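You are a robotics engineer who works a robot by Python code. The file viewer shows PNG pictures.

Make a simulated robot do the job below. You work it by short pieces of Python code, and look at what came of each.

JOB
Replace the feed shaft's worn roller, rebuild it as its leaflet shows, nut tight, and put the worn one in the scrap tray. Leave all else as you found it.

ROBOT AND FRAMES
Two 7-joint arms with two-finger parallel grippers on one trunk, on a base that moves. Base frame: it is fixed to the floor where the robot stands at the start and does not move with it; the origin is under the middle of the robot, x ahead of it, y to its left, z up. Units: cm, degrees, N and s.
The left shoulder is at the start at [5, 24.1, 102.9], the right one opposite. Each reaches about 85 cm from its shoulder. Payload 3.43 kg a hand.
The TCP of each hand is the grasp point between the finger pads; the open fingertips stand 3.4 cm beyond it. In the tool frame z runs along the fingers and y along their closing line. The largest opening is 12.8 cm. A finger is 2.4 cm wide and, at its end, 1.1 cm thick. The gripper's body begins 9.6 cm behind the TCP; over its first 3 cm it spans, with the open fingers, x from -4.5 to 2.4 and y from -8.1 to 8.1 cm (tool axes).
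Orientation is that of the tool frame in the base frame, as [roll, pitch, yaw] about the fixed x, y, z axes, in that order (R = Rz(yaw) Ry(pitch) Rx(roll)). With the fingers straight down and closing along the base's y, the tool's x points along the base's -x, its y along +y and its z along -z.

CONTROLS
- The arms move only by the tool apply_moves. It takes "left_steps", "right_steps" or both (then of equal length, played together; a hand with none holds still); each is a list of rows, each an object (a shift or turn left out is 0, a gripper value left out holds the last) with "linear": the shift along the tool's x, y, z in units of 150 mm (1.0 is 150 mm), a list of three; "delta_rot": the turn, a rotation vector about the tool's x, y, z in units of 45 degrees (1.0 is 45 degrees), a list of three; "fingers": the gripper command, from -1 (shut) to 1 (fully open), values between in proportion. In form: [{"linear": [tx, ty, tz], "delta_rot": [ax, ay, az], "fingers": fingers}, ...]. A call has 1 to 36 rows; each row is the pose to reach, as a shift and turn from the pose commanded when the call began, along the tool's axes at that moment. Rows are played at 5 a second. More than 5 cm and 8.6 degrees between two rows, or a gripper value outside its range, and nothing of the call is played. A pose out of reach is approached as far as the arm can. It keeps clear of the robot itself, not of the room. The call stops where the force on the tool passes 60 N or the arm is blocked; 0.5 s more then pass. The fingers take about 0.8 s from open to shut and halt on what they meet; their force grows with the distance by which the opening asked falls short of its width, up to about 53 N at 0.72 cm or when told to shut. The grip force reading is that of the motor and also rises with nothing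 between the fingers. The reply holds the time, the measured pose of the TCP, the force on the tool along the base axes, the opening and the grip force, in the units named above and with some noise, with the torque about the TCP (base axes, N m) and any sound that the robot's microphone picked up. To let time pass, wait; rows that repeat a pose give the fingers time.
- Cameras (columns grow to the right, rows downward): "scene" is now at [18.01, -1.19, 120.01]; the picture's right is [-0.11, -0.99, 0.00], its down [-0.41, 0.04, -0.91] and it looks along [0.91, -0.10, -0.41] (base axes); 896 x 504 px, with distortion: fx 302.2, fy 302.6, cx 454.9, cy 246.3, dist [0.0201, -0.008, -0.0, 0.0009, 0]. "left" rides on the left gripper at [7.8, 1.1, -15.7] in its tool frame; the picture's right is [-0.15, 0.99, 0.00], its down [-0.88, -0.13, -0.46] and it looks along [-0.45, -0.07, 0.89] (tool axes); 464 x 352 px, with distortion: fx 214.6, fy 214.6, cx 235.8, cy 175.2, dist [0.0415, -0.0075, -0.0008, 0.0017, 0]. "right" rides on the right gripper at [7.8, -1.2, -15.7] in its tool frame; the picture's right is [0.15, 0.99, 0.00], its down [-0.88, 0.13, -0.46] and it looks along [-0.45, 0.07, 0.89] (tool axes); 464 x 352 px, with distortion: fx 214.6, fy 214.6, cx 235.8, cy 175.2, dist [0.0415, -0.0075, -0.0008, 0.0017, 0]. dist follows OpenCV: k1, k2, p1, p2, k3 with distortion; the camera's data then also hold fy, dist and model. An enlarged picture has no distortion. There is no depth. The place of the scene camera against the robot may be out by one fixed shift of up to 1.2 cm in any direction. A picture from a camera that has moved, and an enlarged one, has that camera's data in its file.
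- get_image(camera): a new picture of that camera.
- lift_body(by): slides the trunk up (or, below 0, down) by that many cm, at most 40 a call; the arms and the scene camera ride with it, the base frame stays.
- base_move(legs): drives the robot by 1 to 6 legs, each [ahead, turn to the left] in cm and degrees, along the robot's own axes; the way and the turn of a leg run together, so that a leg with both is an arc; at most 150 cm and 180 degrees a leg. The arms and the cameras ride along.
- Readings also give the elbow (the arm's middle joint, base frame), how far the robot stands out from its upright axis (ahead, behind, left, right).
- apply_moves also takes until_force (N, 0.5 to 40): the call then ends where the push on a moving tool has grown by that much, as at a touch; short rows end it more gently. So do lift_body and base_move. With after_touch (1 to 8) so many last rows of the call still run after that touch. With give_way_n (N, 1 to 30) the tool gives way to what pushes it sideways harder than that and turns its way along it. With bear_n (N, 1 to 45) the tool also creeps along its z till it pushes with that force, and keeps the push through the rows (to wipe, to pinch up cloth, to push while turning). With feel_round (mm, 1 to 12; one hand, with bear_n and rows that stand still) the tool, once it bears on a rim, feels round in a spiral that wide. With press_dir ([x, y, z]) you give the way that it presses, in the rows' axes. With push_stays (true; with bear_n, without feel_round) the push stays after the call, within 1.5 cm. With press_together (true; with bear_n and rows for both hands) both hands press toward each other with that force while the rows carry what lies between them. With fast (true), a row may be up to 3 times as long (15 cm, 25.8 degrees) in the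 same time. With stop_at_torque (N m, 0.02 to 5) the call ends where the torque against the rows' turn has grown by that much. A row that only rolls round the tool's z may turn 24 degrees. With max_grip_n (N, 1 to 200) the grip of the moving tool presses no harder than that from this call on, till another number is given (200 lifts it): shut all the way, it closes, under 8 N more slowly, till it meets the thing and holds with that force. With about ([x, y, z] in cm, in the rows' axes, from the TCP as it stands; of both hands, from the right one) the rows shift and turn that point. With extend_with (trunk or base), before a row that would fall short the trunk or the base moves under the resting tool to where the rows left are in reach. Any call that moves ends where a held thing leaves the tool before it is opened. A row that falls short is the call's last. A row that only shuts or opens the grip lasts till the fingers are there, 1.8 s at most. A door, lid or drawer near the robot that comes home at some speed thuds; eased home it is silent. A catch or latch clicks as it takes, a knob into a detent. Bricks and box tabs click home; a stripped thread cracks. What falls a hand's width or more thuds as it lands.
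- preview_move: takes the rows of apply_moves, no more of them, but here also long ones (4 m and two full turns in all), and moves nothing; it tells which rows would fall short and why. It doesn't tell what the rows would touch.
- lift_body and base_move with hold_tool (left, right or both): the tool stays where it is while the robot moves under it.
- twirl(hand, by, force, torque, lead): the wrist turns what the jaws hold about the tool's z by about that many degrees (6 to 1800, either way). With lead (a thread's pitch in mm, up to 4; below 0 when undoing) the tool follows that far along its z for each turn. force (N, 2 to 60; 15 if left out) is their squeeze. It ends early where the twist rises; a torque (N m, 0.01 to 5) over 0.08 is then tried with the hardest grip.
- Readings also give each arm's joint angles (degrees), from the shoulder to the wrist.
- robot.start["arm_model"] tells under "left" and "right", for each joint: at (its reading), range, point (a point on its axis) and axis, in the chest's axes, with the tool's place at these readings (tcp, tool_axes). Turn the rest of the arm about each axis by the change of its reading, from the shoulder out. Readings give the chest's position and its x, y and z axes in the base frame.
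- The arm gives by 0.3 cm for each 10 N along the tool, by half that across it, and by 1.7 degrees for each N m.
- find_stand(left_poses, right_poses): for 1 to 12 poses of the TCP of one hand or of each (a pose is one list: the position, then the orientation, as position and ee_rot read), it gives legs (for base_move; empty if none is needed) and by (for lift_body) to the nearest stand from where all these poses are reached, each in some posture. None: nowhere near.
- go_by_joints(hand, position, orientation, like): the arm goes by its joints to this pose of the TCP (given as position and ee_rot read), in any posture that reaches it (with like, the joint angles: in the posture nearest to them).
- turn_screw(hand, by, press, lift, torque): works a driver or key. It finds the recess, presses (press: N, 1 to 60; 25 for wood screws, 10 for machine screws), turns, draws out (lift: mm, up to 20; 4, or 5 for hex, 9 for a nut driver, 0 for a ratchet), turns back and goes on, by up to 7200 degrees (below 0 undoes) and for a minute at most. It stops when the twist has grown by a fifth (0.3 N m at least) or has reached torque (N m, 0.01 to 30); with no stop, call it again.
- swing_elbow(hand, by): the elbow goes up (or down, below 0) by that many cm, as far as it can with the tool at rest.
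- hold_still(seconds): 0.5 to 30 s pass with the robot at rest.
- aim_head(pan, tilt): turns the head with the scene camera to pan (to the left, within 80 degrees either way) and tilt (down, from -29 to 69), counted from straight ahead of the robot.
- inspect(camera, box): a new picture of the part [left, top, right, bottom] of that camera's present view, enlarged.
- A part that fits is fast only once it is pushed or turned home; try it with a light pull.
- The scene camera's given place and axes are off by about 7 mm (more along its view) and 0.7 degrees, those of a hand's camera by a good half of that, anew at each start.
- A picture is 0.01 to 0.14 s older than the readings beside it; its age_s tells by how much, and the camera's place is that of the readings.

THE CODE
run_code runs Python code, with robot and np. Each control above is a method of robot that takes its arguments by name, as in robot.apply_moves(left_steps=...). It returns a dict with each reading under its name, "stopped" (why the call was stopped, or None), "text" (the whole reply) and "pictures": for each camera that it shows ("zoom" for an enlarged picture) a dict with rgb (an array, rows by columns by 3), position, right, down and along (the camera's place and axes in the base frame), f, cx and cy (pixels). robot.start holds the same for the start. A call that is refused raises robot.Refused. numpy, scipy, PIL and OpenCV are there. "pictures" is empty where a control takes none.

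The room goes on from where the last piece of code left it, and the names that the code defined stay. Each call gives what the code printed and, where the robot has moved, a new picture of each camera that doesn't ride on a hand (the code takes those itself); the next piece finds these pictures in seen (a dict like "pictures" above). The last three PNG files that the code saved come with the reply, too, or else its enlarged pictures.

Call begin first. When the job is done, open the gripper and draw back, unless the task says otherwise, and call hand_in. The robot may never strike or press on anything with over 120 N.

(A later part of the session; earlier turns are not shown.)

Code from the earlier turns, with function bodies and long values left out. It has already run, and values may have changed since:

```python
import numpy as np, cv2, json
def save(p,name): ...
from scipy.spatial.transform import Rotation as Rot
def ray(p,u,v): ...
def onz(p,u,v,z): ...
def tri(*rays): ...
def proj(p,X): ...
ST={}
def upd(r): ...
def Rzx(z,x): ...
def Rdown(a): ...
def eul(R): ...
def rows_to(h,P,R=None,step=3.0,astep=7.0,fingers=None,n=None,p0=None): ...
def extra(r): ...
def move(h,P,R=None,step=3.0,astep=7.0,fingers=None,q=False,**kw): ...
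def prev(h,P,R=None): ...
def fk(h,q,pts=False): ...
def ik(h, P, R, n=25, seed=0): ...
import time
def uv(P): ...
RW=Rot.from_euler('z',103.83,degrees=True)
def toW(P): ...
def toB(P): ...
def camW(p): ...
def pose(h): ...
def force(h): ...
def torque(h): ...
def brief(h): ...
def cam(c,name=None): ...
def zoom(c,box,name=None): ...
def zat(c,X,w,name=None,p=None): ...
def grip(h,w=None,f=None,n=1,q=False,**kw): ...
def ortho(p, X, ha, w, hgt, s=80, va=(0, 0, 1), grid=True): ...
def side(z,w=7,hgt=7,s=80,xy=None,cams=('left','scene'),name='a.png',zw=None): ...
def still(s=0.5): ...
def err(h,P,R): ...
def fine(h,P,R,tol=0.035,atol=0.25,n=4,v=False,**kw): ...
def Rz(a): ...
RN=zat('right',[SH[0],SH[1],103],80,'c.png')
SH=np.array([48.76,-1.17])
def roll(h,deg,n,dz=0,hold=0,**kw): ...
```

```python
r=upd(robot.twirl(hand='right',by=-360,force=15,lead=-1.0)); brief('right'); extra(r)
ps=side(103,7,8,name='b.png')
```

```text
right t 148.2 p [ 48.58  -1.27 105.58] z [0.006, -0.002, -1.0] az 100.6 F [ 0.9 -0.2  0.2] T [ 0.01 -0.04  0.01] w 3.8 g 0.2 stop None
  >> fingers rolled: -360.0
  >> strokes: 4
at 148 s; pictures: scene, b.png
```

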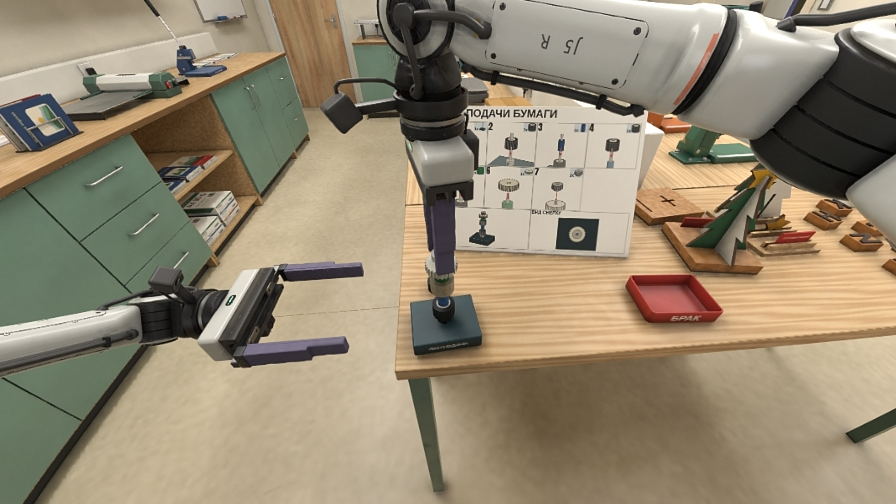

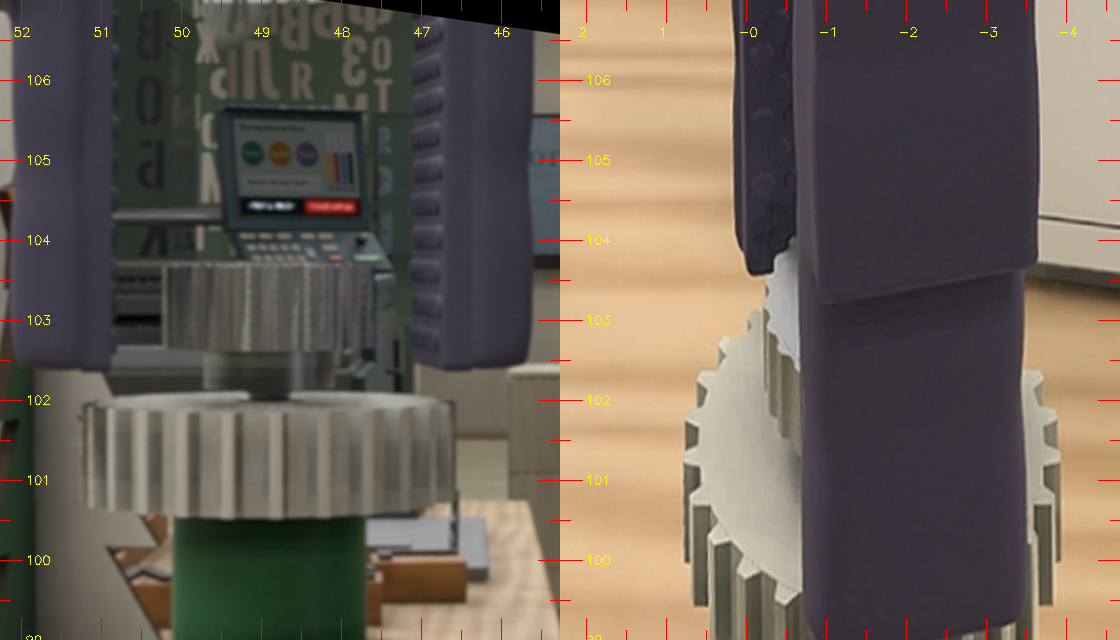

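```python
fine('right',[SH[0],SH[1],105.6],Rdown(90),tol=0.07)
t0=time.time()
r=upd(robot.twirl(hand='right',by=-1440,force=15,lead=-1.0)); brief('right'); extra(r)
print(time.time()-t0)
ps=side(103,7,8,name='b.png')
zat('right',[SH[0],SH[1],103],80,'c.png');
```

```text
right t 151.4 p [ 48.73  -1.15 105.64] z [-0.002, -0.002, -1.0] az 90.1 F [ 0.6 -0.2 -0.2] T [-0.    0.03  0.02] w 3.8 g 0.1 stop None
right t 213.4 p [ 48.63  -1.11 106.02] z [0.0, -0.014, -1.0] az -149.1 F [ 0.5  0.1 -0.6] T [-0.01  0.03 -0.02] w 3.76 g 0.0 stop None
  >> fingers rolled: -840.0
  >> strokes: 6
115.33972644805908
at 213 s; pictures: scene, b.png, c.png
```

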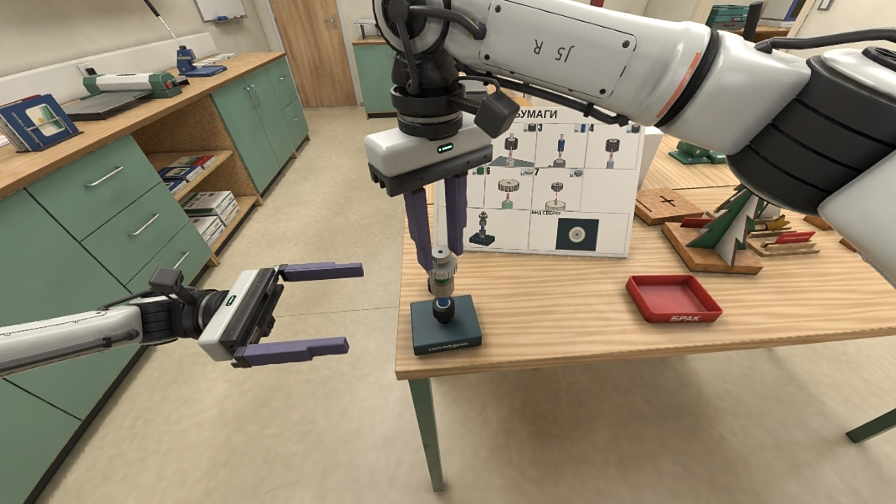

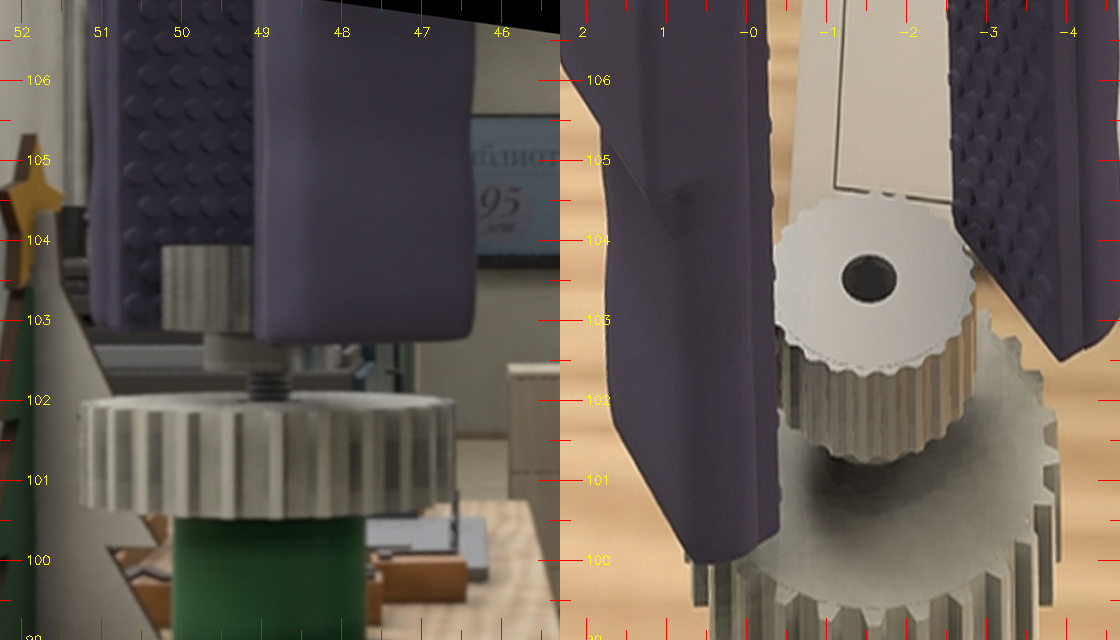

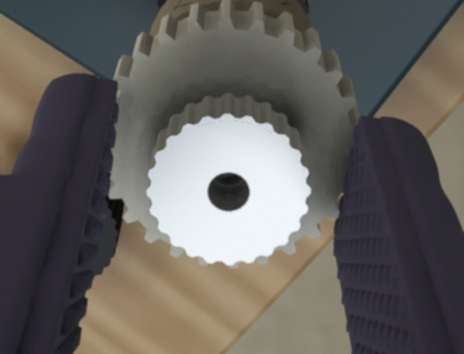

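```python
def az_of(h):
    M=pose(h)[1].as_matrix(); return float(np.degrees(np.arctan2(M[1,0],M[0,0])))
def spin_to(h,P,az_from,az_to,**kw):
    # turn about the vertical through explicit azimuths (no short-cut)
    n=int(np.ceil(abs(az_to-az_from)/150))
    for i in range(1,n+1): move(h,P,Rdown(az_from+(az_to-az_from)*i/n),astep=8,q=True,**kw)
print(ST['right_joint angles'])
spin_to('right',[SH[0],SH[1],105.95],211,90)
fine('right',[SH[0],SH[1],105.88],Rdown(90),tol=0.07)
r=upd(robot.twirl(hand='right',by=-1440,force=15,lead=-1.0)); brief('right'); extra(r)
print(ST['right_joint angles'])
ps=side(103,7,8,name='b.png')
zat('right',[SH[0],SH[1],103],80,'c.png');
```

```text
[100.7, 9.1, -82.0, 74.3, -82.5, 102.8, -144.1]
  >> right joints allow a turn about the tool's z of: [200.0, -140.0]
right t 219.8 p [ 48.67  -1.11 105.8 ] z [0.005, -0.009, -1.0] az 89.9 F [-0.5 -0.6 -0.2] T [ 0.01 -0.    0.02] w 3.76 g 0.1 stop None
right t 254.5 p [ 48.72  -1.16 106.55] z [-0.001, 0.004, -1.0] az -139.2 F [-1.2 -0.6  0. ] T [-0.   -0.02  0.01] w 2.39 g 15.4 stop it has come off its thread and is still held
  >> fingers rolled: -490.0
  >> strokes: 4
  >> stopped: it has come off its thread and is still held
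[99.9, 9.5, -80.1, 74.8, -83.4, 103.4, -153.8]
at 254 s; pictures: scene, b.png, c.png
```

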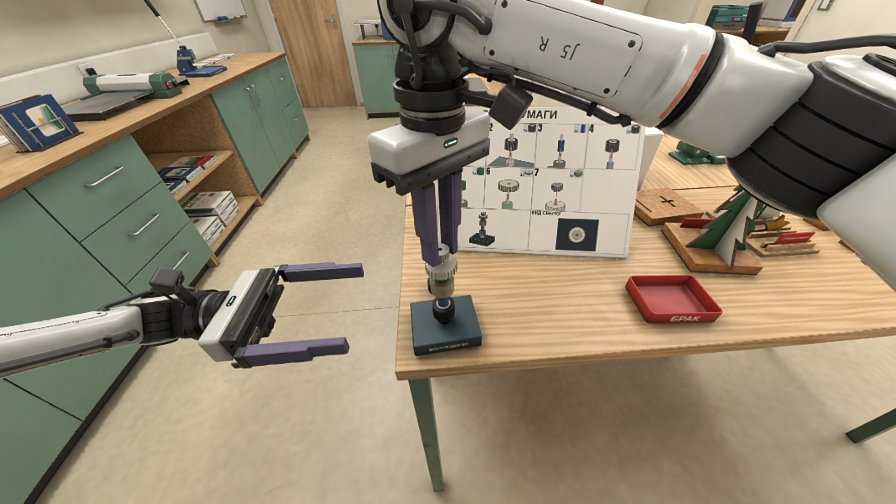

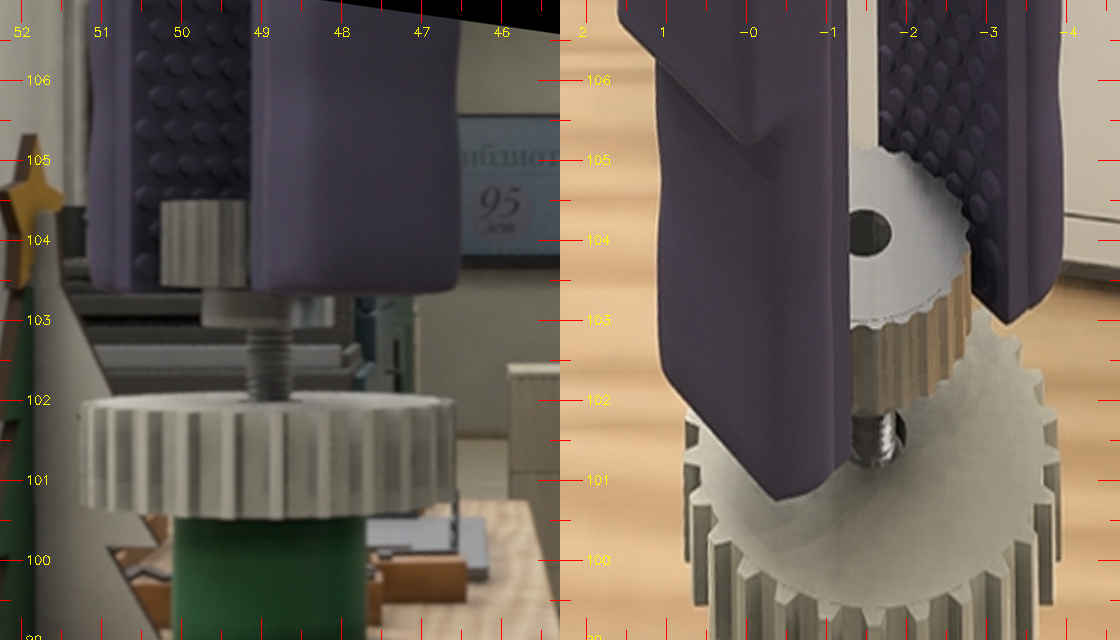

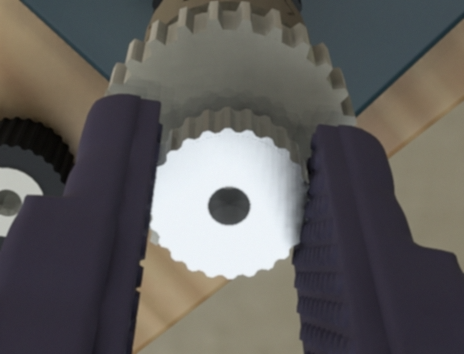

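```python
p,R=pose('right')
move('right',p+[0,0,2.0],None,step=0.4,until_force=6)
spin_to('right',[SH[0],SH[1],108.6],220.8,90)
fine('right',[SH[0],SH[1],108.4],Rdown(90),tol=0.1)
ps=side(103.5,7,8,name='b.png')
NUT_IN=zoom('right',[192,118,272,179],'c.png')
```

```text
right t 256.0 p [ 48.72  -1.23 108.59] z [-0.001, 0.004, -1.0] az -139.2 F [ 0.1 -0.4 -1. ] T [-0.01  0.01  0.02] w 2.36 g 34.8 stop None
  >> right joints allow a turn about the tool's z of: [350.0, -10.0]
  >> right joints allow a turn about the tool's z of: [220.0, -140.0]
right t 262.5 p [ 48.53  -1.13 108.52] z [0.003, 0.005, -1.0] az 90.5 F [-0.5 -0.6 -0.4] T [-0.02 -0.01 -0.01] w 2.36 g 35.2 stop None
at 263 s; pictures: scene, b.png, c.png
```

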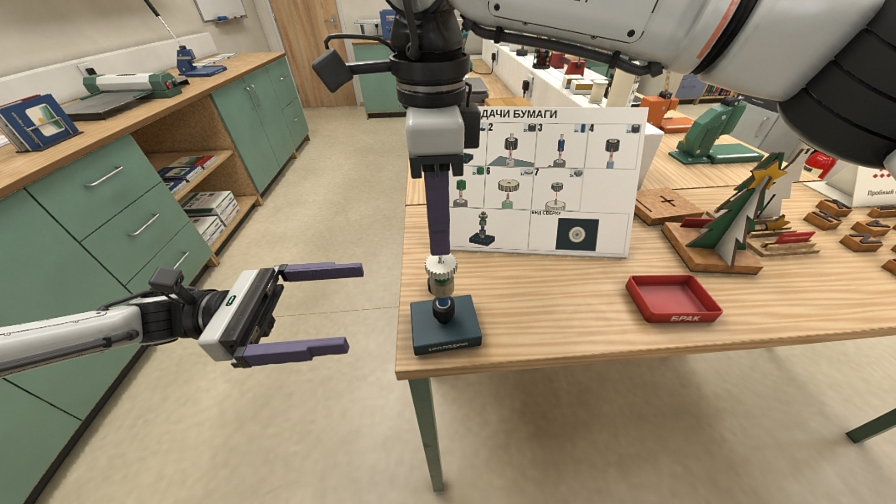

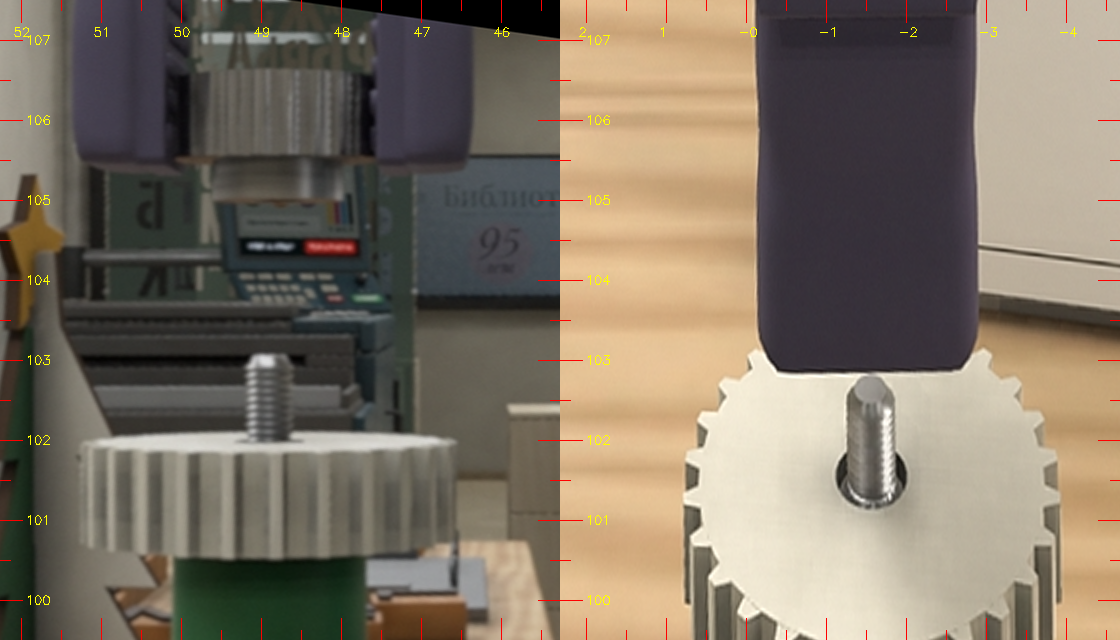

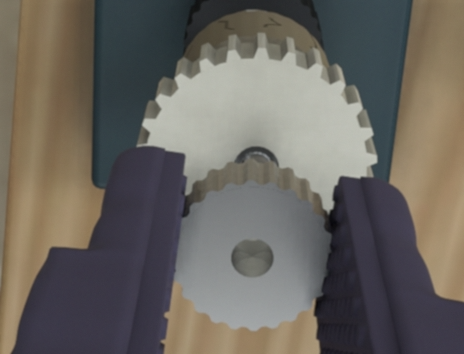

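```python
sc=cam('scene')
print('tray',[onz(sc,u,v,89) for u,v in ((633,275),(691,277),(723,310),(655,313))],'leaf',onz(sc,435,250,86.3),onz(sc,628,256,86.3),'edge',onz(sc,600,352,86.3))
def touch_down(h,dmax,f=3,step=0.1,**kw):
    n=int(min(36,np.ceil(dmax/step)))
    p,R=pose(h)
    rows=rows_to(h,p-[0,0,dmax],None,n=n)
    r=upd(robot.apply_moves(**{h+'_steps':rows},until_force=f,**kw)); brief(h); extra(r); return r
NUT=np.array([50.0,-16.0])
move('right',[SH[0],SH[1],110],Rdown(90))
move('right',[NUT[0],NUT[1],109],Rdown(0))
move('right',[NUT[0],NUT[1],92.5],Rdown(0),step=2)
fine('right',[NUT[0],NUT[1],92.0],Rdown(0),tol=0.2)
r=touch_down('right',3.0)
still(1); brief('right')
zat('scene',[NUT[0],NUT[1],88],150,'a.png');
```

```text
tray [array([ 55.36, -38.71,  89.  ]), array([ 53.92, -49.38,  89.  ]), array([ 46.06, -49.48,  89.  ]), array([ 46.41, -37.59,  89.  ])] leaf [69.2  -0.81 86.3 ] [ 63.5  -43.16  86.3 ] edge [ 41.61 -26.56  86.3 ]
right t 263.1 p [ 48.98  -1.08 110.1 ] z [0.002, -0.003, -1.0] az 90.0 F [ 0.2  0.6 -0.8] T [ 0.    0.   -0.03] w 2.36 g 35.2 stop None
  >> right joints allow a turn about the tool's z of: [220.0, -140.0]
right t 266.1 p [ 49.79 -15.95 108.8 ] z [-0.002, 0.003, -1.0] az -0.2 F [ 0.2 -0.1 -0.3] T [ 0.   -0.03  0.03] w 2.36 g 35.6 stop None
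  >> right joints allow a turn about the tool's z of: [140.0, -220.0]
right t 268.3 p [ 49.8  -16.38  92.34] z [0.005, -0.0, -1.0] az -0.0 F [-0.4 -1.2 -1.2] T [ 0.01 -0.01 -0.01] w 2.36 g 35.5 stop None
  >> right joints allow a turn about the tool's z of: [130.0, -220.0]
right t 271.1 p [ 50.14 -15.92  91.95] z [0.007, 0.002, -1.0] az -0.1 F [ 0.4 -0.1  0.8] T [-0.01 -0.03  0.05] w 2.36 g 35.0 stop None
right t 276.9 p [ 50.21 -16.03  89.73] z [0.007, 0.0, -1.0] az 0.1 F [1.  0.1 0.5] T [-0.03  0.01 -0.02] w 2.36 g 35.0 stop stopped in row 26 (right hand): the force on the tool changed by as much as was asked; the commanded pose now lies on the row's line, as far along as the tool got
  >> right joints allow a turn about the tool's z of: [130.0, -220.0]
  >> stopped in row 26 (right hand): the force on the tool changed by as much as was asked; the commanded pose now lies on the row's line, as far along as the tool got
right t 277.9 p [ 50.21 -16.03  89.73] z [0.007, 0.002, -1.0] az 0.1 F [ 0.4  0.3 -0.5] T [ 0.   -0.02 -0.01] w 2.36 g 35.1 stop None
at 278 s; pictures: scene, a.png
```

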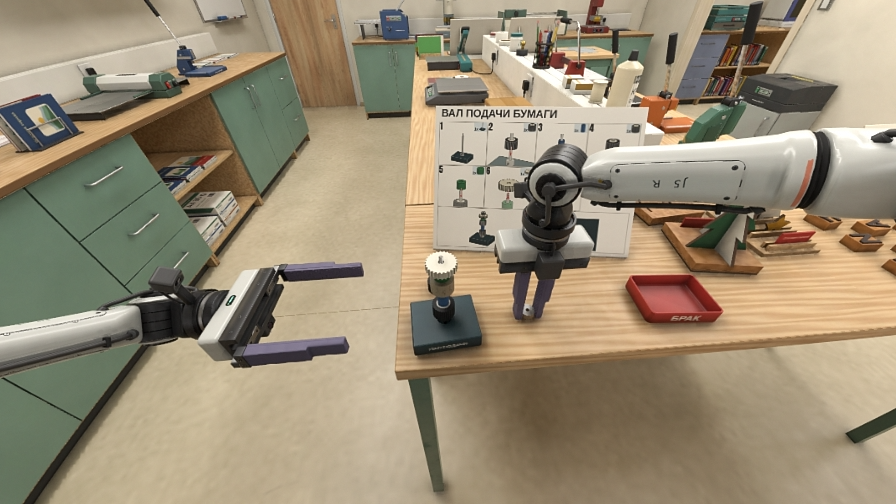

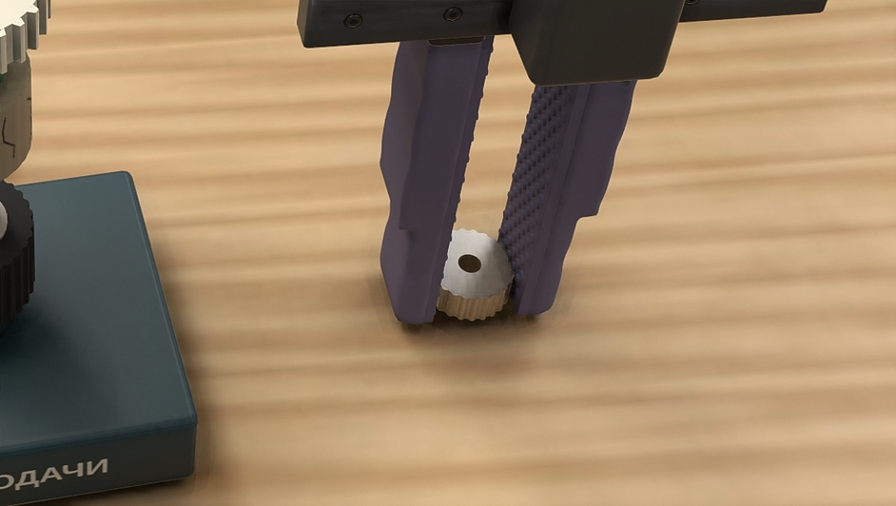

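```python
def nudge(h,d,n=2,hold=3,**kw):
    p,R=pose(h); rows=rows_to(h,p+np.array(d,float),None,n=n); rows+=[rows[-1]]*hold
    r=upd(robot.apply_moves(**{h+'_steps':rows},**kw)); brief(h); return r
for i in range(4):
    nudge('right',[0,0,-0.08])
    if force('right')[2]>1.5: break
NUTP=pose('right')[0].copy()
if force('right')[2]>1.5:
    grip('right',w=4.2); 
    move('right',NUTP+[0,0,4],None,step=1)
    zn=zat('right',[NUTP[0],NUTP[1],87.3],80,'a.png'); print(proj(zn,[NUTP[0],NUTP[1],87.4]))
```

```text
right t 278.9 p [ 50.21 -16.03  89.73] z [0.007, 0.002, -1.0] az 0.1 F [ 0.5 -0.5  2.1] T [ 0.03  0.03 -0.01] w 2.36 g 35.6 stop None
right t 279.8 p [ 50.19 -15.94  89.64] z [-0.003, 0.002, -1.0] az -0.0 F [-0.5 -0.3 -0.9] T [-0.    0.03 -0.02] w 4.17 g 0.0 stop None
right t 281.2 p [ 50.12 -15.84  93.77] z [-0.003, 0.002, -1.0] az -0.2 F [-0.6 -0.2  0.2] T [ 0.02 -0.   -0.01] w 4.17 g 0.1 stop None
  >> right joints allow a turn about the tool's z of: [120.0, -220.0]
[232.79 177.86]
at 281 s; pictures: scene, a.png
```

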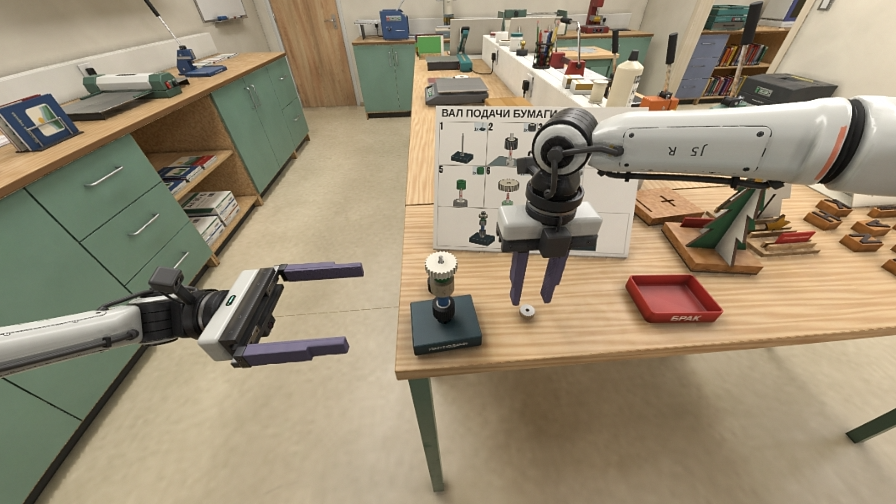

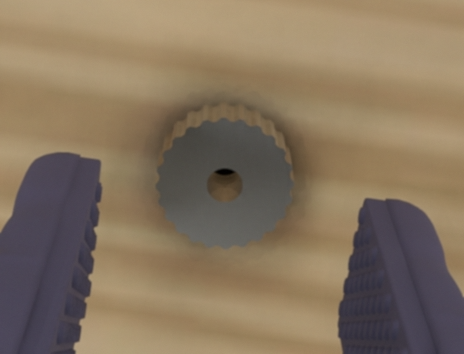

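```python
TZ=85.85
move('right',[NUTP[0],NUTP[1],109],Rdown(0),fingers=6.4/6.4-1)
move('right',[SH[0],SH[1],109],Rdown(0))
fine('right',[SH[0],SH[1],108],Rdown(0),tol=0.15)
move('right',[SH[0],SH[1],104.1],Rdown(0),step=0.8,until_force=6)
fine('right',[SH[0],SH[1],104.1],Rdown(0),tol=0.09,n=6)
ps=side(102,9,7,s=60,name='a.png')
```

```text
right t 282.9 p [ 50.25 -16.19 108.94] z [0.007, 0.004, -1.0] az 0.2 F [0.6 0.5 0. ] T [-0.02 -0.    0.01] w 6.37 g 0.1 stop None
  >> right joints allow a turn about the tool's z of: [140.0, -220.0]
right t 284.6 p [ 48.89  -0.93 108.92] z [-0.007, -0.003, -1.0] az -0.1 F [ 0.7 -0.1 -0.1] T [ 0.04 -0.02  0.01] w 6.37 g 0.1 stop None
  >> right joints allow a turn about the tool's z of: [130.0, -230.0]
right t 285.2 p [ 48.76  -1.2  108.09] z [0.002, -0.003, -1.0] az -0.0 F [-0.2  0.   1. ] T [ 0.04 -0.02 -0.01] w 6.37 g 0.1 stop None
right t 287.3 p [ 48.64  -1.46 104.04] z [0.003, 0.005, -1.0] az -0.0 F [ 1.1 -0.1 -0.4] T [0.01 0.01 0.01] w 6.37 g 0.1 stop None
  >> right joints allow a turn about the tool's z of: [130.0, -240.0]
right t 291.6 p [ 48.56  -1.38 104.06] z [-0.004, 0.003, -1.0] az 0.3 F [ 0.2  0.4 -0.1] T [ 0.01  0.01 -0.03] w 6.37 g 0.1 stop None
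at 292 s; pictures: scene, a.png
```

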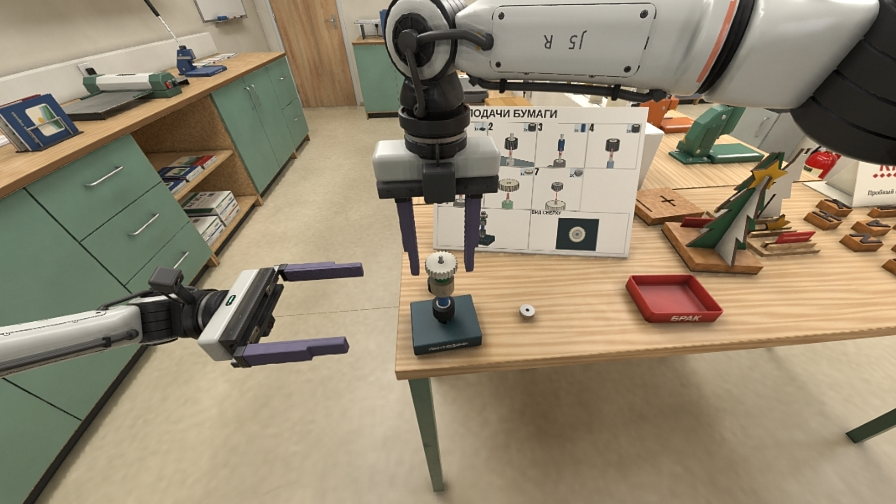

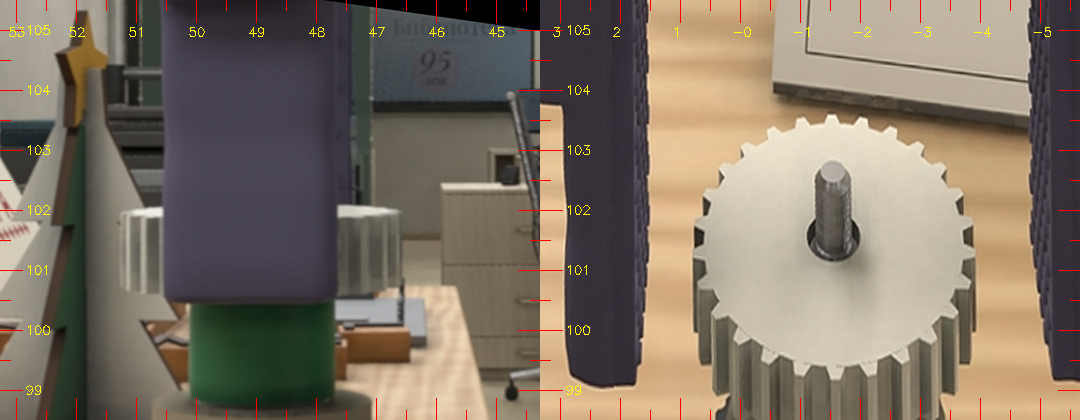

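```python
def step(h,d,n=1,hold=2,a=None,**kw):
    p,R=pose(h); dl=R.inv().apply(np.array(d,float)); av=np.zeros(3) if a is None else R.inv().apply(np.array(a,float))
    rows=[dict(linear=[float(v) for v in dl*i/n/15],delta_rot=[float(v) for v in av*i/n/45]) for i in range(1,n+1)]; rows+=[rows[-1]]*hold
    return upd(robot.apply_moves(**{h+'_steps':rows},**kw))
for d in ([0,0,0],[0,0,0],[0.05,0,0],[0.05,0,0],[0.05,0,0],[0.05,0,0],[0,0.05,0],[0,0.05,0],[0,0.05,0],[0,0.05,0],[0,0,0.1],[0,0,0.1],[0,0,0.3],[0,0,0.3],[0,0,-0.3],[0,0,-0.3]):
    p0,R0=pose('right'); step('right',d); p1,R1_=pose('right')
    print(d,p1-p0,(R1_*R0.inv()).as_rotvec(degrees=True),p1,ST['right_joint angles'],ST['chest position'])
```

```text
[0, 0, 0] [ 0.01 -0.    0.01] [0. 0. 0.] [ 48.57  -1.38 104.07] [110.2, 10.4, -99.5, 76.7, -69.1, 89.2, 64.2] [77.7, -57.94, 117.03]
[0, 0, 0] [-0.01  0.01  0.  ] [0. 0. 0.] [ 48.56  -1.37 104.07] [110.2, 10.4, -99.5, 76.7, -69.1, 89.2, 64.2] [77.7, -57.94, 117.03]
[0.05, 0, 0] [ 0.01 -0.    0.  ] [0. 0. 0.] [ 48.57  -1.37 104.07] [110.2, 10.4, -99.5, 76.7, -69.1, 89.2, 64.2] [77.7, -57.94, 117.03]
[0.05, 0, 0] [ 0.2   0.02 -0.05] [0. 0. 0.] [ 48.77  -1.35 104.02] [110.2, 10.3, -99.5, 76.4, -69.1, 89.2, 64.0] [77.7, -57.95, 117.03]
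[0.05, 0, 0] [-0.01  0.   -0.01] [0. 0. 0.] [ 48.76  -1.35 104.01] [110.2, 10.3, -99.5, 76.4, -69.1, 89.2, 64.0] [77.7, -57.94, 117.03]
[0.05, 0, 0] [0.08 0.   0.  ] [0. 0. 0.] [ 48.84  -1.34 104.01] [110.1, 10.2, -99.5, 76.1, -69.2, 89.3, 63.9] [77.71, -57.95, 117.03]
[0, 0.05, 0] [-0.01  0.    0.  ] [0. 0. 0.] [ 48.83  -1.34 104.01] [110.1, 10.2, -99.5, 76.1, -69.2, 89.3, 63.9] [77.7, -57.94, 117.03]
[0, 0.05, 0] [ 0.01  0.25 -0.11] [0. 0. 0.] [ 48.85  -1.09 103.9 ] [110.1, 10.0, -99.5, 76.0, -69.2, 89.3, 63.9] [77.71, -57.94, 117.03]
[0, 0.05, 0] [-0.01 -0.01  0.  ] [0. 0. 0.] [ 48.83  -1.1  103.9 ] [110.1, 10.0, -99.5, 76.0, -69.2, 89.3, 63.9] [77.7, -57.94, 117.03]
[0, 0.05, 0] [-0.04 -0.08  0.01] [0. 0. 0.] [ 48.79  -1.18 103.91] [110.1, 9.9, -99.5, 75.8, -69.1, 89.3, 63.9] [77.71, -57.94, 117.03]
[0, 0, 0.1] [ 0.16 -0.04  0.28] [0. 0. 0.] [ 48.95  -1.22 104.19] [110.2, 9.8, -99.4, 75.7, -69.1, 89.4, 63.9] [77.7, -57.94, 117.03]
[0, 0, 0.1] [-0.04  0.01  0.06] [0. 0. 0.] [ 48.91  -1.21 104.25] [110.2, 9.8, -99.4, 75.6, -69.0, 89.5, 63.8] [77.7, -57.95, 117.03]
[0, 0, 0.3] [-0.04  0.1   0.26] [0. 0. 0.] [ 48.87  -1.1  104.51] [110.5, 9.8, -99.2, 75.4, -68.8, 89.8, 63.7] [77.7, -57.94, 117.03]
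[0, 0, 0.3] [-0.06 -0.05  0.31] [0. 0. 0.] [ 48.81  -1.15 104.82] [110.7, 9.7, -99.0, 75.2, -68.7, 90.1, 63.6] [77.7, -57.94, 117.03]
[0, 0, -0.3] [ 0.03  0.07 -0.25] [0. 0. 0.] [ 48.84  -1.09 104.57] [110.6, 9.7, -99.1, 75.3, -68.8, 89.9, 63.7] [77.7, -57.94, 117.03]
[0, 0, -0.3] [-0.07 -0.01 -0.29] [0. 0. 0.] [ 48.77  -1.1  104.28] [111.3, 9.6, -100.7, 75.7, -67.7, 88.7, 63.6] [77.69, -57.99, 116.91]
at 303 s; pictures: scene
```

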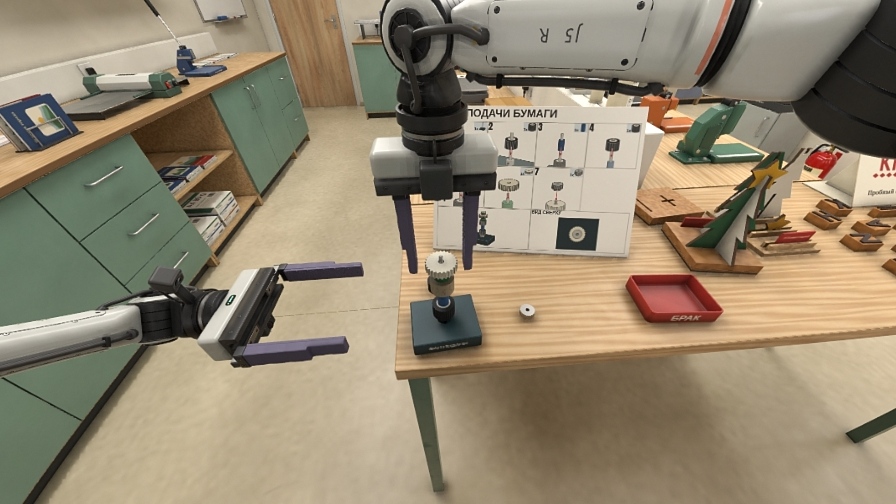

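```python
def fkW(h):
    p,Rt=fk(h,ST[h+'_joint angles']); A=np.array(ST['chest axes']).T
    return toW(A@p+np.array(ST['chest position'])),RW.inv()*Rot.from_matrix(A@Rt)
def g(p): return cv2.cvtColor(p['rgb'],cv2.COLOR_RGB2GRAY).astype(np.float32)
box=[192,128,272,189]
z0=zoom('right',box,'a.png'); print(z0['f'],proj(z0,[SH[0],SH[1],101.67]))
def shift(a,b,roi):
    x0,y0,x1,y1=roi; t=g(a)[y0:y1,x0:x1]; m=cv2.matchTemplate(g(b),t,cv2.TM_CCOEFF_NORMED)
    _,mx,_,(x,y)=cv2.minMaxLoc(m)
    try:
        dx=(m[y,x-1]-m[y,x+1])/(2*(m[y,x-1]-2*m[y,x]+m[y,x+1])); dy=(m[y-1,x]-m[y+1,x])/(2*(m[y-1,x]-2*m[y,x]+m[y+1,x]))
    except: dx=dy=0
    return np.array([x+dx-x0,y+dy-y0]),mx
u,v=proj(z0,[SH[0],SH[1],101.67]).astype(int); roi=(u-60,v-60,u+60,v+60)
X0=onz(z0,u,v,101.67); P0=pose('right')[0]; F0=fkW('right')[0]; cum=np.zeros(3)
for d in ([0.05,0,0],[0.05,0,0],[0.05,0,0],[-0.05,0,0],[-0.1,0,0],[0,-0.05,0],[0,-0.05,0],[0,-0.1,0],[0,0.1,0],[0,0.03,0],[0,0.03,0]):
    step('right',d); cum+=d; z=zoom('right',box); s,m=shift(z0,z,roi)
    print('cmd',cum,'read',pose('right')[0]-P0,'fk',fkW('right')[0]-F0,'img',X0-onz(z0,u+s[0],v+s[1],101.67),'campos',z['position']-z0['position'])
```

```text
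1246.7 [255.62 196.04]
cmd [0.05 0.   0.  ] read [0.01 0.01 0.02] fk [-0.    0.    0.01] img [0.   0.02 0.  ] campos [0.   0.   0.03]
cmd [0.1 0.  0. ] read [0.11 0.08 0.  ] fk [ 0.15  0.   -0.09] img [ 0.18 -0.01  0.  ] campos [ 0.08  0.02 -0.05]
cmd [0.15 0.   0.  ] read [0.1  0.09 0.01] fk [ 0.18  0.   -0.02] img [0.18 0.   0.  ] campos [ 0.07  0.03 -0.03]
cmd [0.1 0.  0. ] read [0.11 0.09 0.01] fk [ 0.19  0.   -0.01] img [0.18 0.   0.  ] campos [ 0.07  0.02 -0.04]
cmd [0. 0. 0.] read [ 0.04  0.12 -0.01] fk [ 0.07 -0.03 -0.05] img [0.08 0.01 0.  ] campos [ 0.06  0.01 -0.06]
cmd [ 0.   -0.05  0.  ] read [ 0.05  0.11 -0.01] fk [ 0.07 -0.03 -0.05] img [0.08 0.01 0.  ] campos [ 0.06 -0.   -0.05]
cmd [ 0.  -0.1  0. ] read [ 0.05 -0.12 -0.09] fk [ 0.05 -0.14 -0.07] img [ 0.06 -0.06  0.  ] campos [ 0.11 -0.04 -0.04]
cmd [ 0.  -0.2  0. ] read [ 0.06 -0.14 -0.05] fk [ 0.01 -0.24 -0.07] img [ 0.06 -0.19  0.  ] campos [ 0.05 -0.13 -0.12]
cmd [ 0.  -0.1  0. ] read [-0.02 -0.15 -0.1 ] fk [ 0.1  -0.16 -0.04] img [ 0.07 -0.09  0.  ] campos [-0.02 -0.11  0.  ]
cmd [ 0.   -0.07  0.  ] read [-0.02 -0.15 -0.11] fk [ 0.05 -0.13 -0.07] img [ 0.07 -0.09  0.  ] campos [-0.03 -0.11  0.  ]
cmd [ 0.   -0.04  0.  ] read [-0.02 -0.15 -0.1 ] fk [ 0.05 -0.13 -0.06] img [ 0.07 -0.09  0.  ] campos [-0.02 -0.11  0.  ]
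at 311 s; pictures: scene, a.png
```

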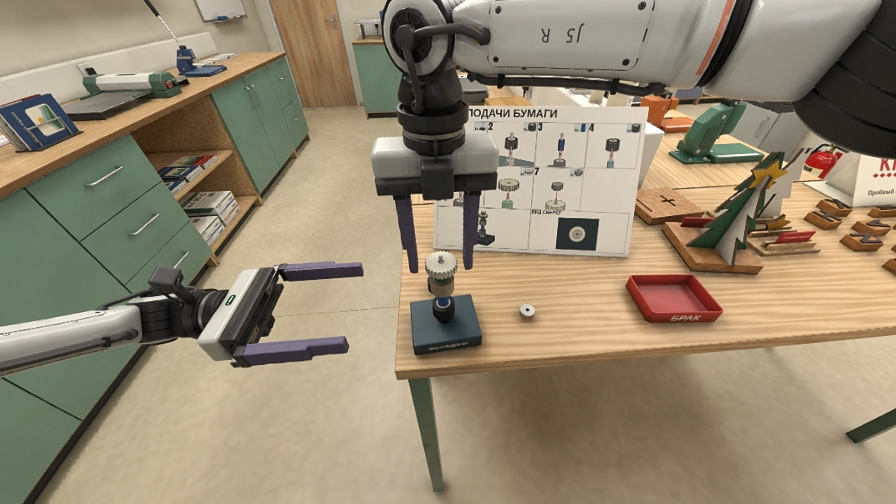

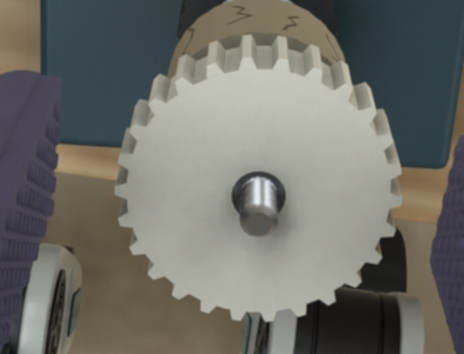

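```python
CH=np.array([77.68,-58.04]); CA=Rot.from_euler('z',103.84,degrees=True).as_matrix()
def fkW(h):
    p,Rt=fk(h,ST[h+'_joint angles'])
    return toW(CA@p+np.r_[CH,ST['chest position'][2]]),RW.inv()*Rot.from_matrix(CA@Rt)
def rpose(h): return toW(ST[h+'_position']),RW.inv()*Rot.from_euler('xyz',ST[h+'_ee_rot'],degrees=True)
D=[];A_=[]
for d in ([0,0,1],[0,0,1],[0,0,1],[0,0,1],[0,0,-1],[0,0,-1],[0,0,-1],[0,0,1],[0,0,1],[0,0,-1],[0,0,-1],[0,0,-1]):
    step('right',d); a,b=rpose('right'),fkW('right'); D.append(a[0]-b[0]); A_.append((a[1]*b[1].inv()).as_rotvec(degrees=True))
    print(a[0],b[0],np.round(b[1].as_matrix()[:,2],4).tolist(),ST['chest position'][2])
print(np.mean(D,0),np.std(D,0),np.mean(A_,0),np.std(A_,0))
```

```text
[ 48.89  -1.09 105.24] [ 48.88  -1.16 105.26] [-0.0033, 0.0036, -1.0] 116.91
[ 48.89  -1.26 106.18] [ 48.89  -1.21 106.17] [-0.0032, 0.0035, -1.0] 116.91
[ 48.89  -1.25 107.2 ] [ 48.92  -1.13 107.19] [-0.0029, 0.0034, -1.0] 116.91
[ 48.95  -1.11 108.3 ] [ 48.96  -1.17 108.29] [-0.0033, 0.005, -1.0] 116.91
[ 49.02  -1.13 107.36] [ 49.01  -1.15 107.29] [-0.0038, 0.003, -1.0] 116.92
[ 48.89  -1.21 106.29] [ 48.95  -1.18 106.25] [-0.0036, 0.004, -1.0] 116.92
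[ 48.86  -1.17 105.2 ] [ 49.    -1.16 105.26] [-0.0022, 0.0024, -1.0] 116.92
[ 48.86  -1.11 106.19] [ 49.01  -1.21 106.16] [-0.0022, 0.0024, -1.0] 116.91
[ 48.95  -0.98 107.15] [ 48.97  -1.14 107.2 ] [-0.0022, 0.0033, -1.0] 116.91
[ 48.88  -1.12 106.1 ] [ 48.98  -1.09 106.05] [-0.0031, 0.0041, -1.0] 116.92
[ 48.74  -1.26 105.17] [ 48.93  -1.14 105.11] [-0.0024, 0.0029, -1.0] 116.92
[ 48.68  -1.12 104.12] [ 48.79  -1.09 104.14] [-0.0035, 0.003, -1.0] 116.92
[-0.07  0.    0.01] [0.07 0.08 0.04] [ 0.01  0.11 -0.12] [0.04 0.06 0.07]
at 319 s; pictures: scene
```

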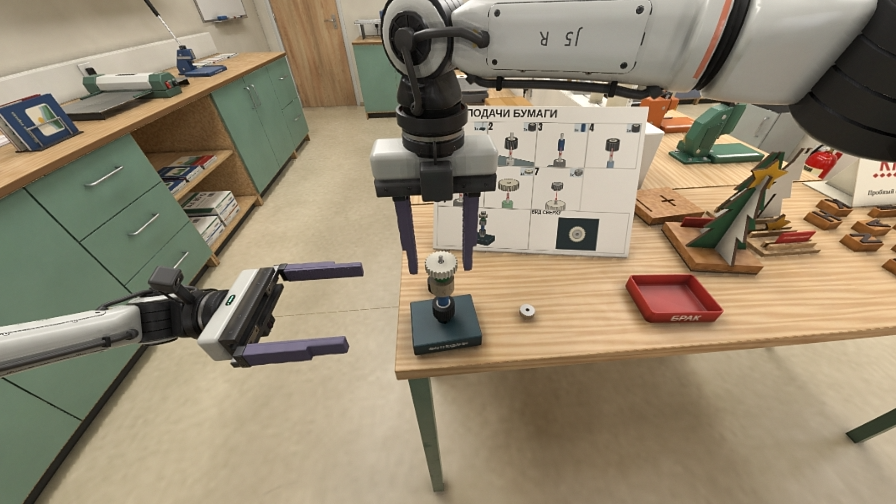

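```python
def pose(h):
    if h=='left': return rpose(h)
    p,R=fkW(h); return p+[-0.06,0,0],Rot.from_rotvec([0.01,0.11,-0.12],degrees=True)*R
def fine(h,P,R,tol=0.07,atol=0.4,n=4,q=False,**kw):
    for i in range(n):
        e,a=err(h,P,R)
        if np.linalg.norm(e[:2])<tol and abs(e[2])<max(tol,0.1) and np.linalg.norm(a)<atol: break
        r=step(h,e,n=int(max(1,np.ceil(np.linalg.norm(e)/1.0),np.ceil(np.linalg.norm(a)/4))),a=a if np.linalg.norm(a)>0.25 else None,**kw)
        if r['stopped']: break
    if not q: brief(h)
fine('right',[SH[0],SH[1],104.1],Rdown(0))
grip('right',f=-1,max_grip_n=12,q=True); still(1.0); still(1.0); brief('right')
GEAR_G=pose('right')
ps=side(102,9,7,s=60,name='a.png')
GZ=zoom('right',box,'b.png')
```

```text
right t 321.9 p [ 48.84  -1.27 104.11] z [0.002, -0.007, -1.0] az 0.1 F [ 0.9 -0.7 -0.5] T [ 0.01 -0.    0.01] w 6.37 g 0.1 stop None
right t 326.1 p [ 48.84  -1.27 104.1 ] z [0.002, -0.007, -1.0] az 0.1 F [-0.7 -0.3  0.5] T [ 0.03 -0.04  0.02] w 4.24 g 7.9 stop None
at 326 s; pictures: scene, a.png, b.png
```

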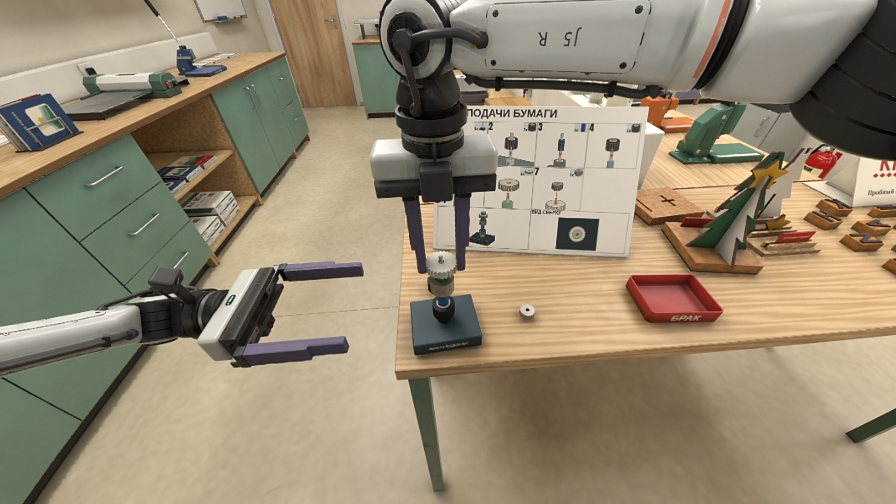

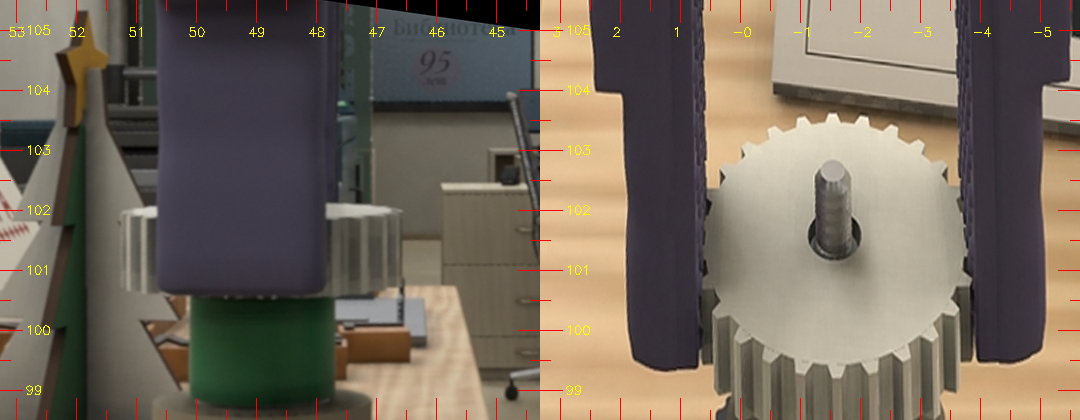

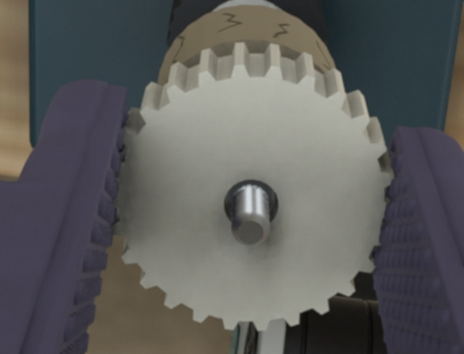

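```python
grip('right',f=-1,max_grip_n=20,q=True)
r=step('right',[0,0,3.6],n=14,until_force=8); brief('right'); extra(r)
ps=side(102.5,9,7,s=60,name='a.png')
GZ2=zoom('right',box,'b.png')
```

```text
right t 331.0 p [ 48.87  -1.22 107.69] z [0.004, -0.003, -1.0] az 0.2 F [ 0.6 -0.7  0.7] T [0.   0.   0.01] w 4.19 g 16.0 stop None
  >> right joints allow a turn about the tool's z of: [130.0, -230.0]
at 331 s; pictures: scene, a.png, b.png
```

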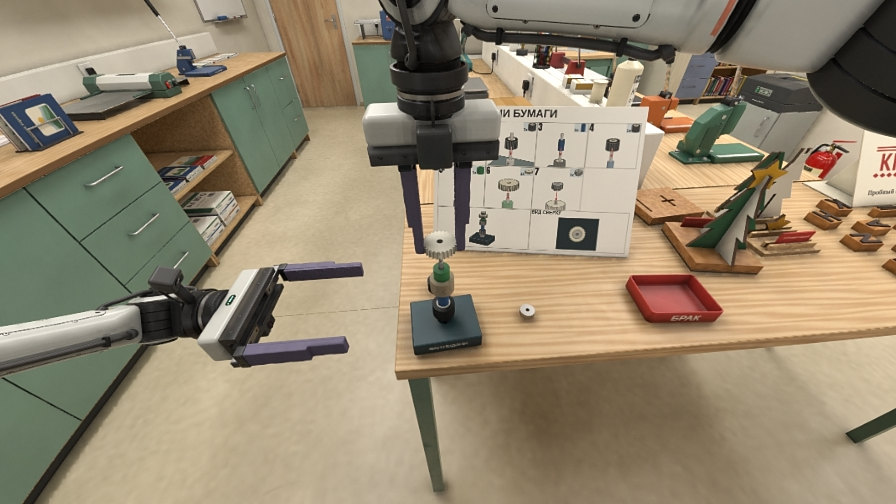

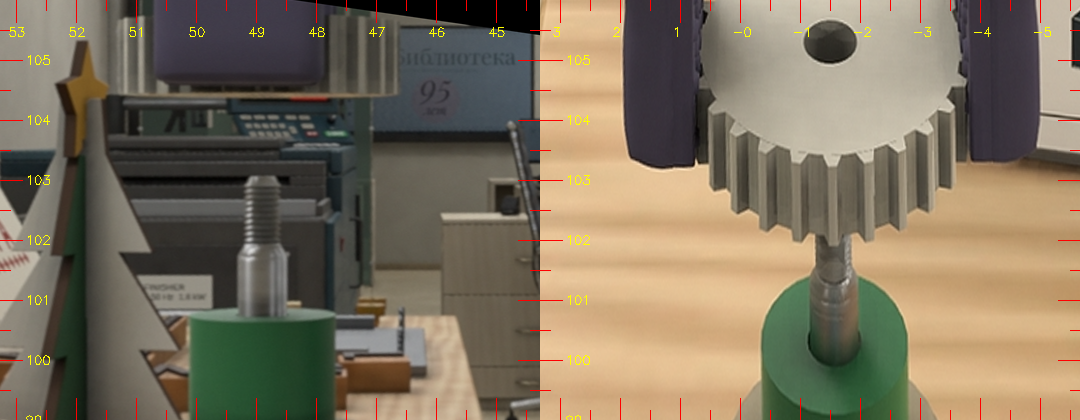

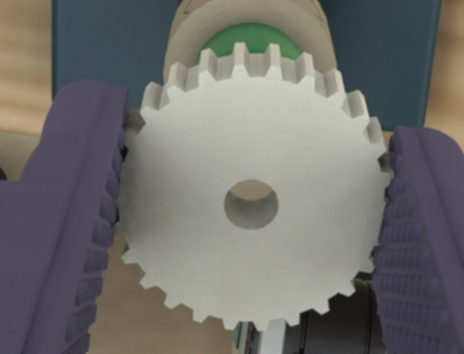

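```python
def put_down(xy,zt,wopen,az=0,zc=110):
    p=pose('right')[0]
    if p[2]<zc-0.3: move('right',[p[0],p[1],zc],Rdown(az),q=True)
    move('right',[xy[0],xy[1],zc],Rdown(az),q=True)
    move('right',[xy[0],xy[1],zt+1.5],Rdown(az),step=2,q=True)
    fine('right',[xy[0],xy[1],zt+1.0],Rdown(az),tol=0.2,q=True)
    r=touch_down('right',1.8,f=3)
    return r
def release(w,up=4):
    P=pose('right')[0].copy(); grip('right',w=w); step('right',[0,0,up],n=4); brief('right'); return P
r=put_down([50,-26],89.48,6.4)
if r['stopped'] and abs(pose('right')[0][2]-89.48)<0.35:
    GEARP=release(6.2)
    zn=zat('right',[GEARP[0],GEARP[1],87.0],100,'a.png'); print(GEARP,proj(zn,[GEARP[0],GEARP[1],87.05]))
```

```text
>> right joints allow a turn about the tool's z of: [130.0, -230.0]
  >> right joints allow a turn about the tool's z of: [140.0, -210.0]
  >> right joints allow a turn about the tool's z of: [130.0, -210.0]
right t 341.7 p [ 49.96 -26.02  89.49] z [0.001, 0.001, -1.0] az 0.1 F [-0.4 -0.7 -0.5] T [ 0.02  0.03 -0.03] w 4.19 g 16.0 stop stopped in row 12 (right hand): the force on the tool changed by as much as was asked; the commanded pose now lies on the row's line, as far along as the tool got
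  >> right joints allow a turn about the tool's z of: [130.0, -210.0]
  >> stopped in row 12 (right hand): the force on the tool changed by as much as was asked; the commanded pose now lies on the row's line, as far along as the tool got
right t 342.2 p [ 49.96 -26.02  89.49] z [0.001, 0.001, -1.0] az 0.1 F [0.9 0.3 0.4] T [ 0.    0.01 -0.01] w 6.2 g 0.1 stop None
right t 343.5 p [ 49.85 -26.01  93.4 ] z [0.0, 0.0, -1.0] az 0.2 F [ 0.8 -0.1 -0.8] T [ 0.   -0.02  0.  ] w 6.2 g 0.0 stop None
[ 49.96 -26.02  89.49] [229.94 178.39]
at 344 s; pictures: scene, a.png
```

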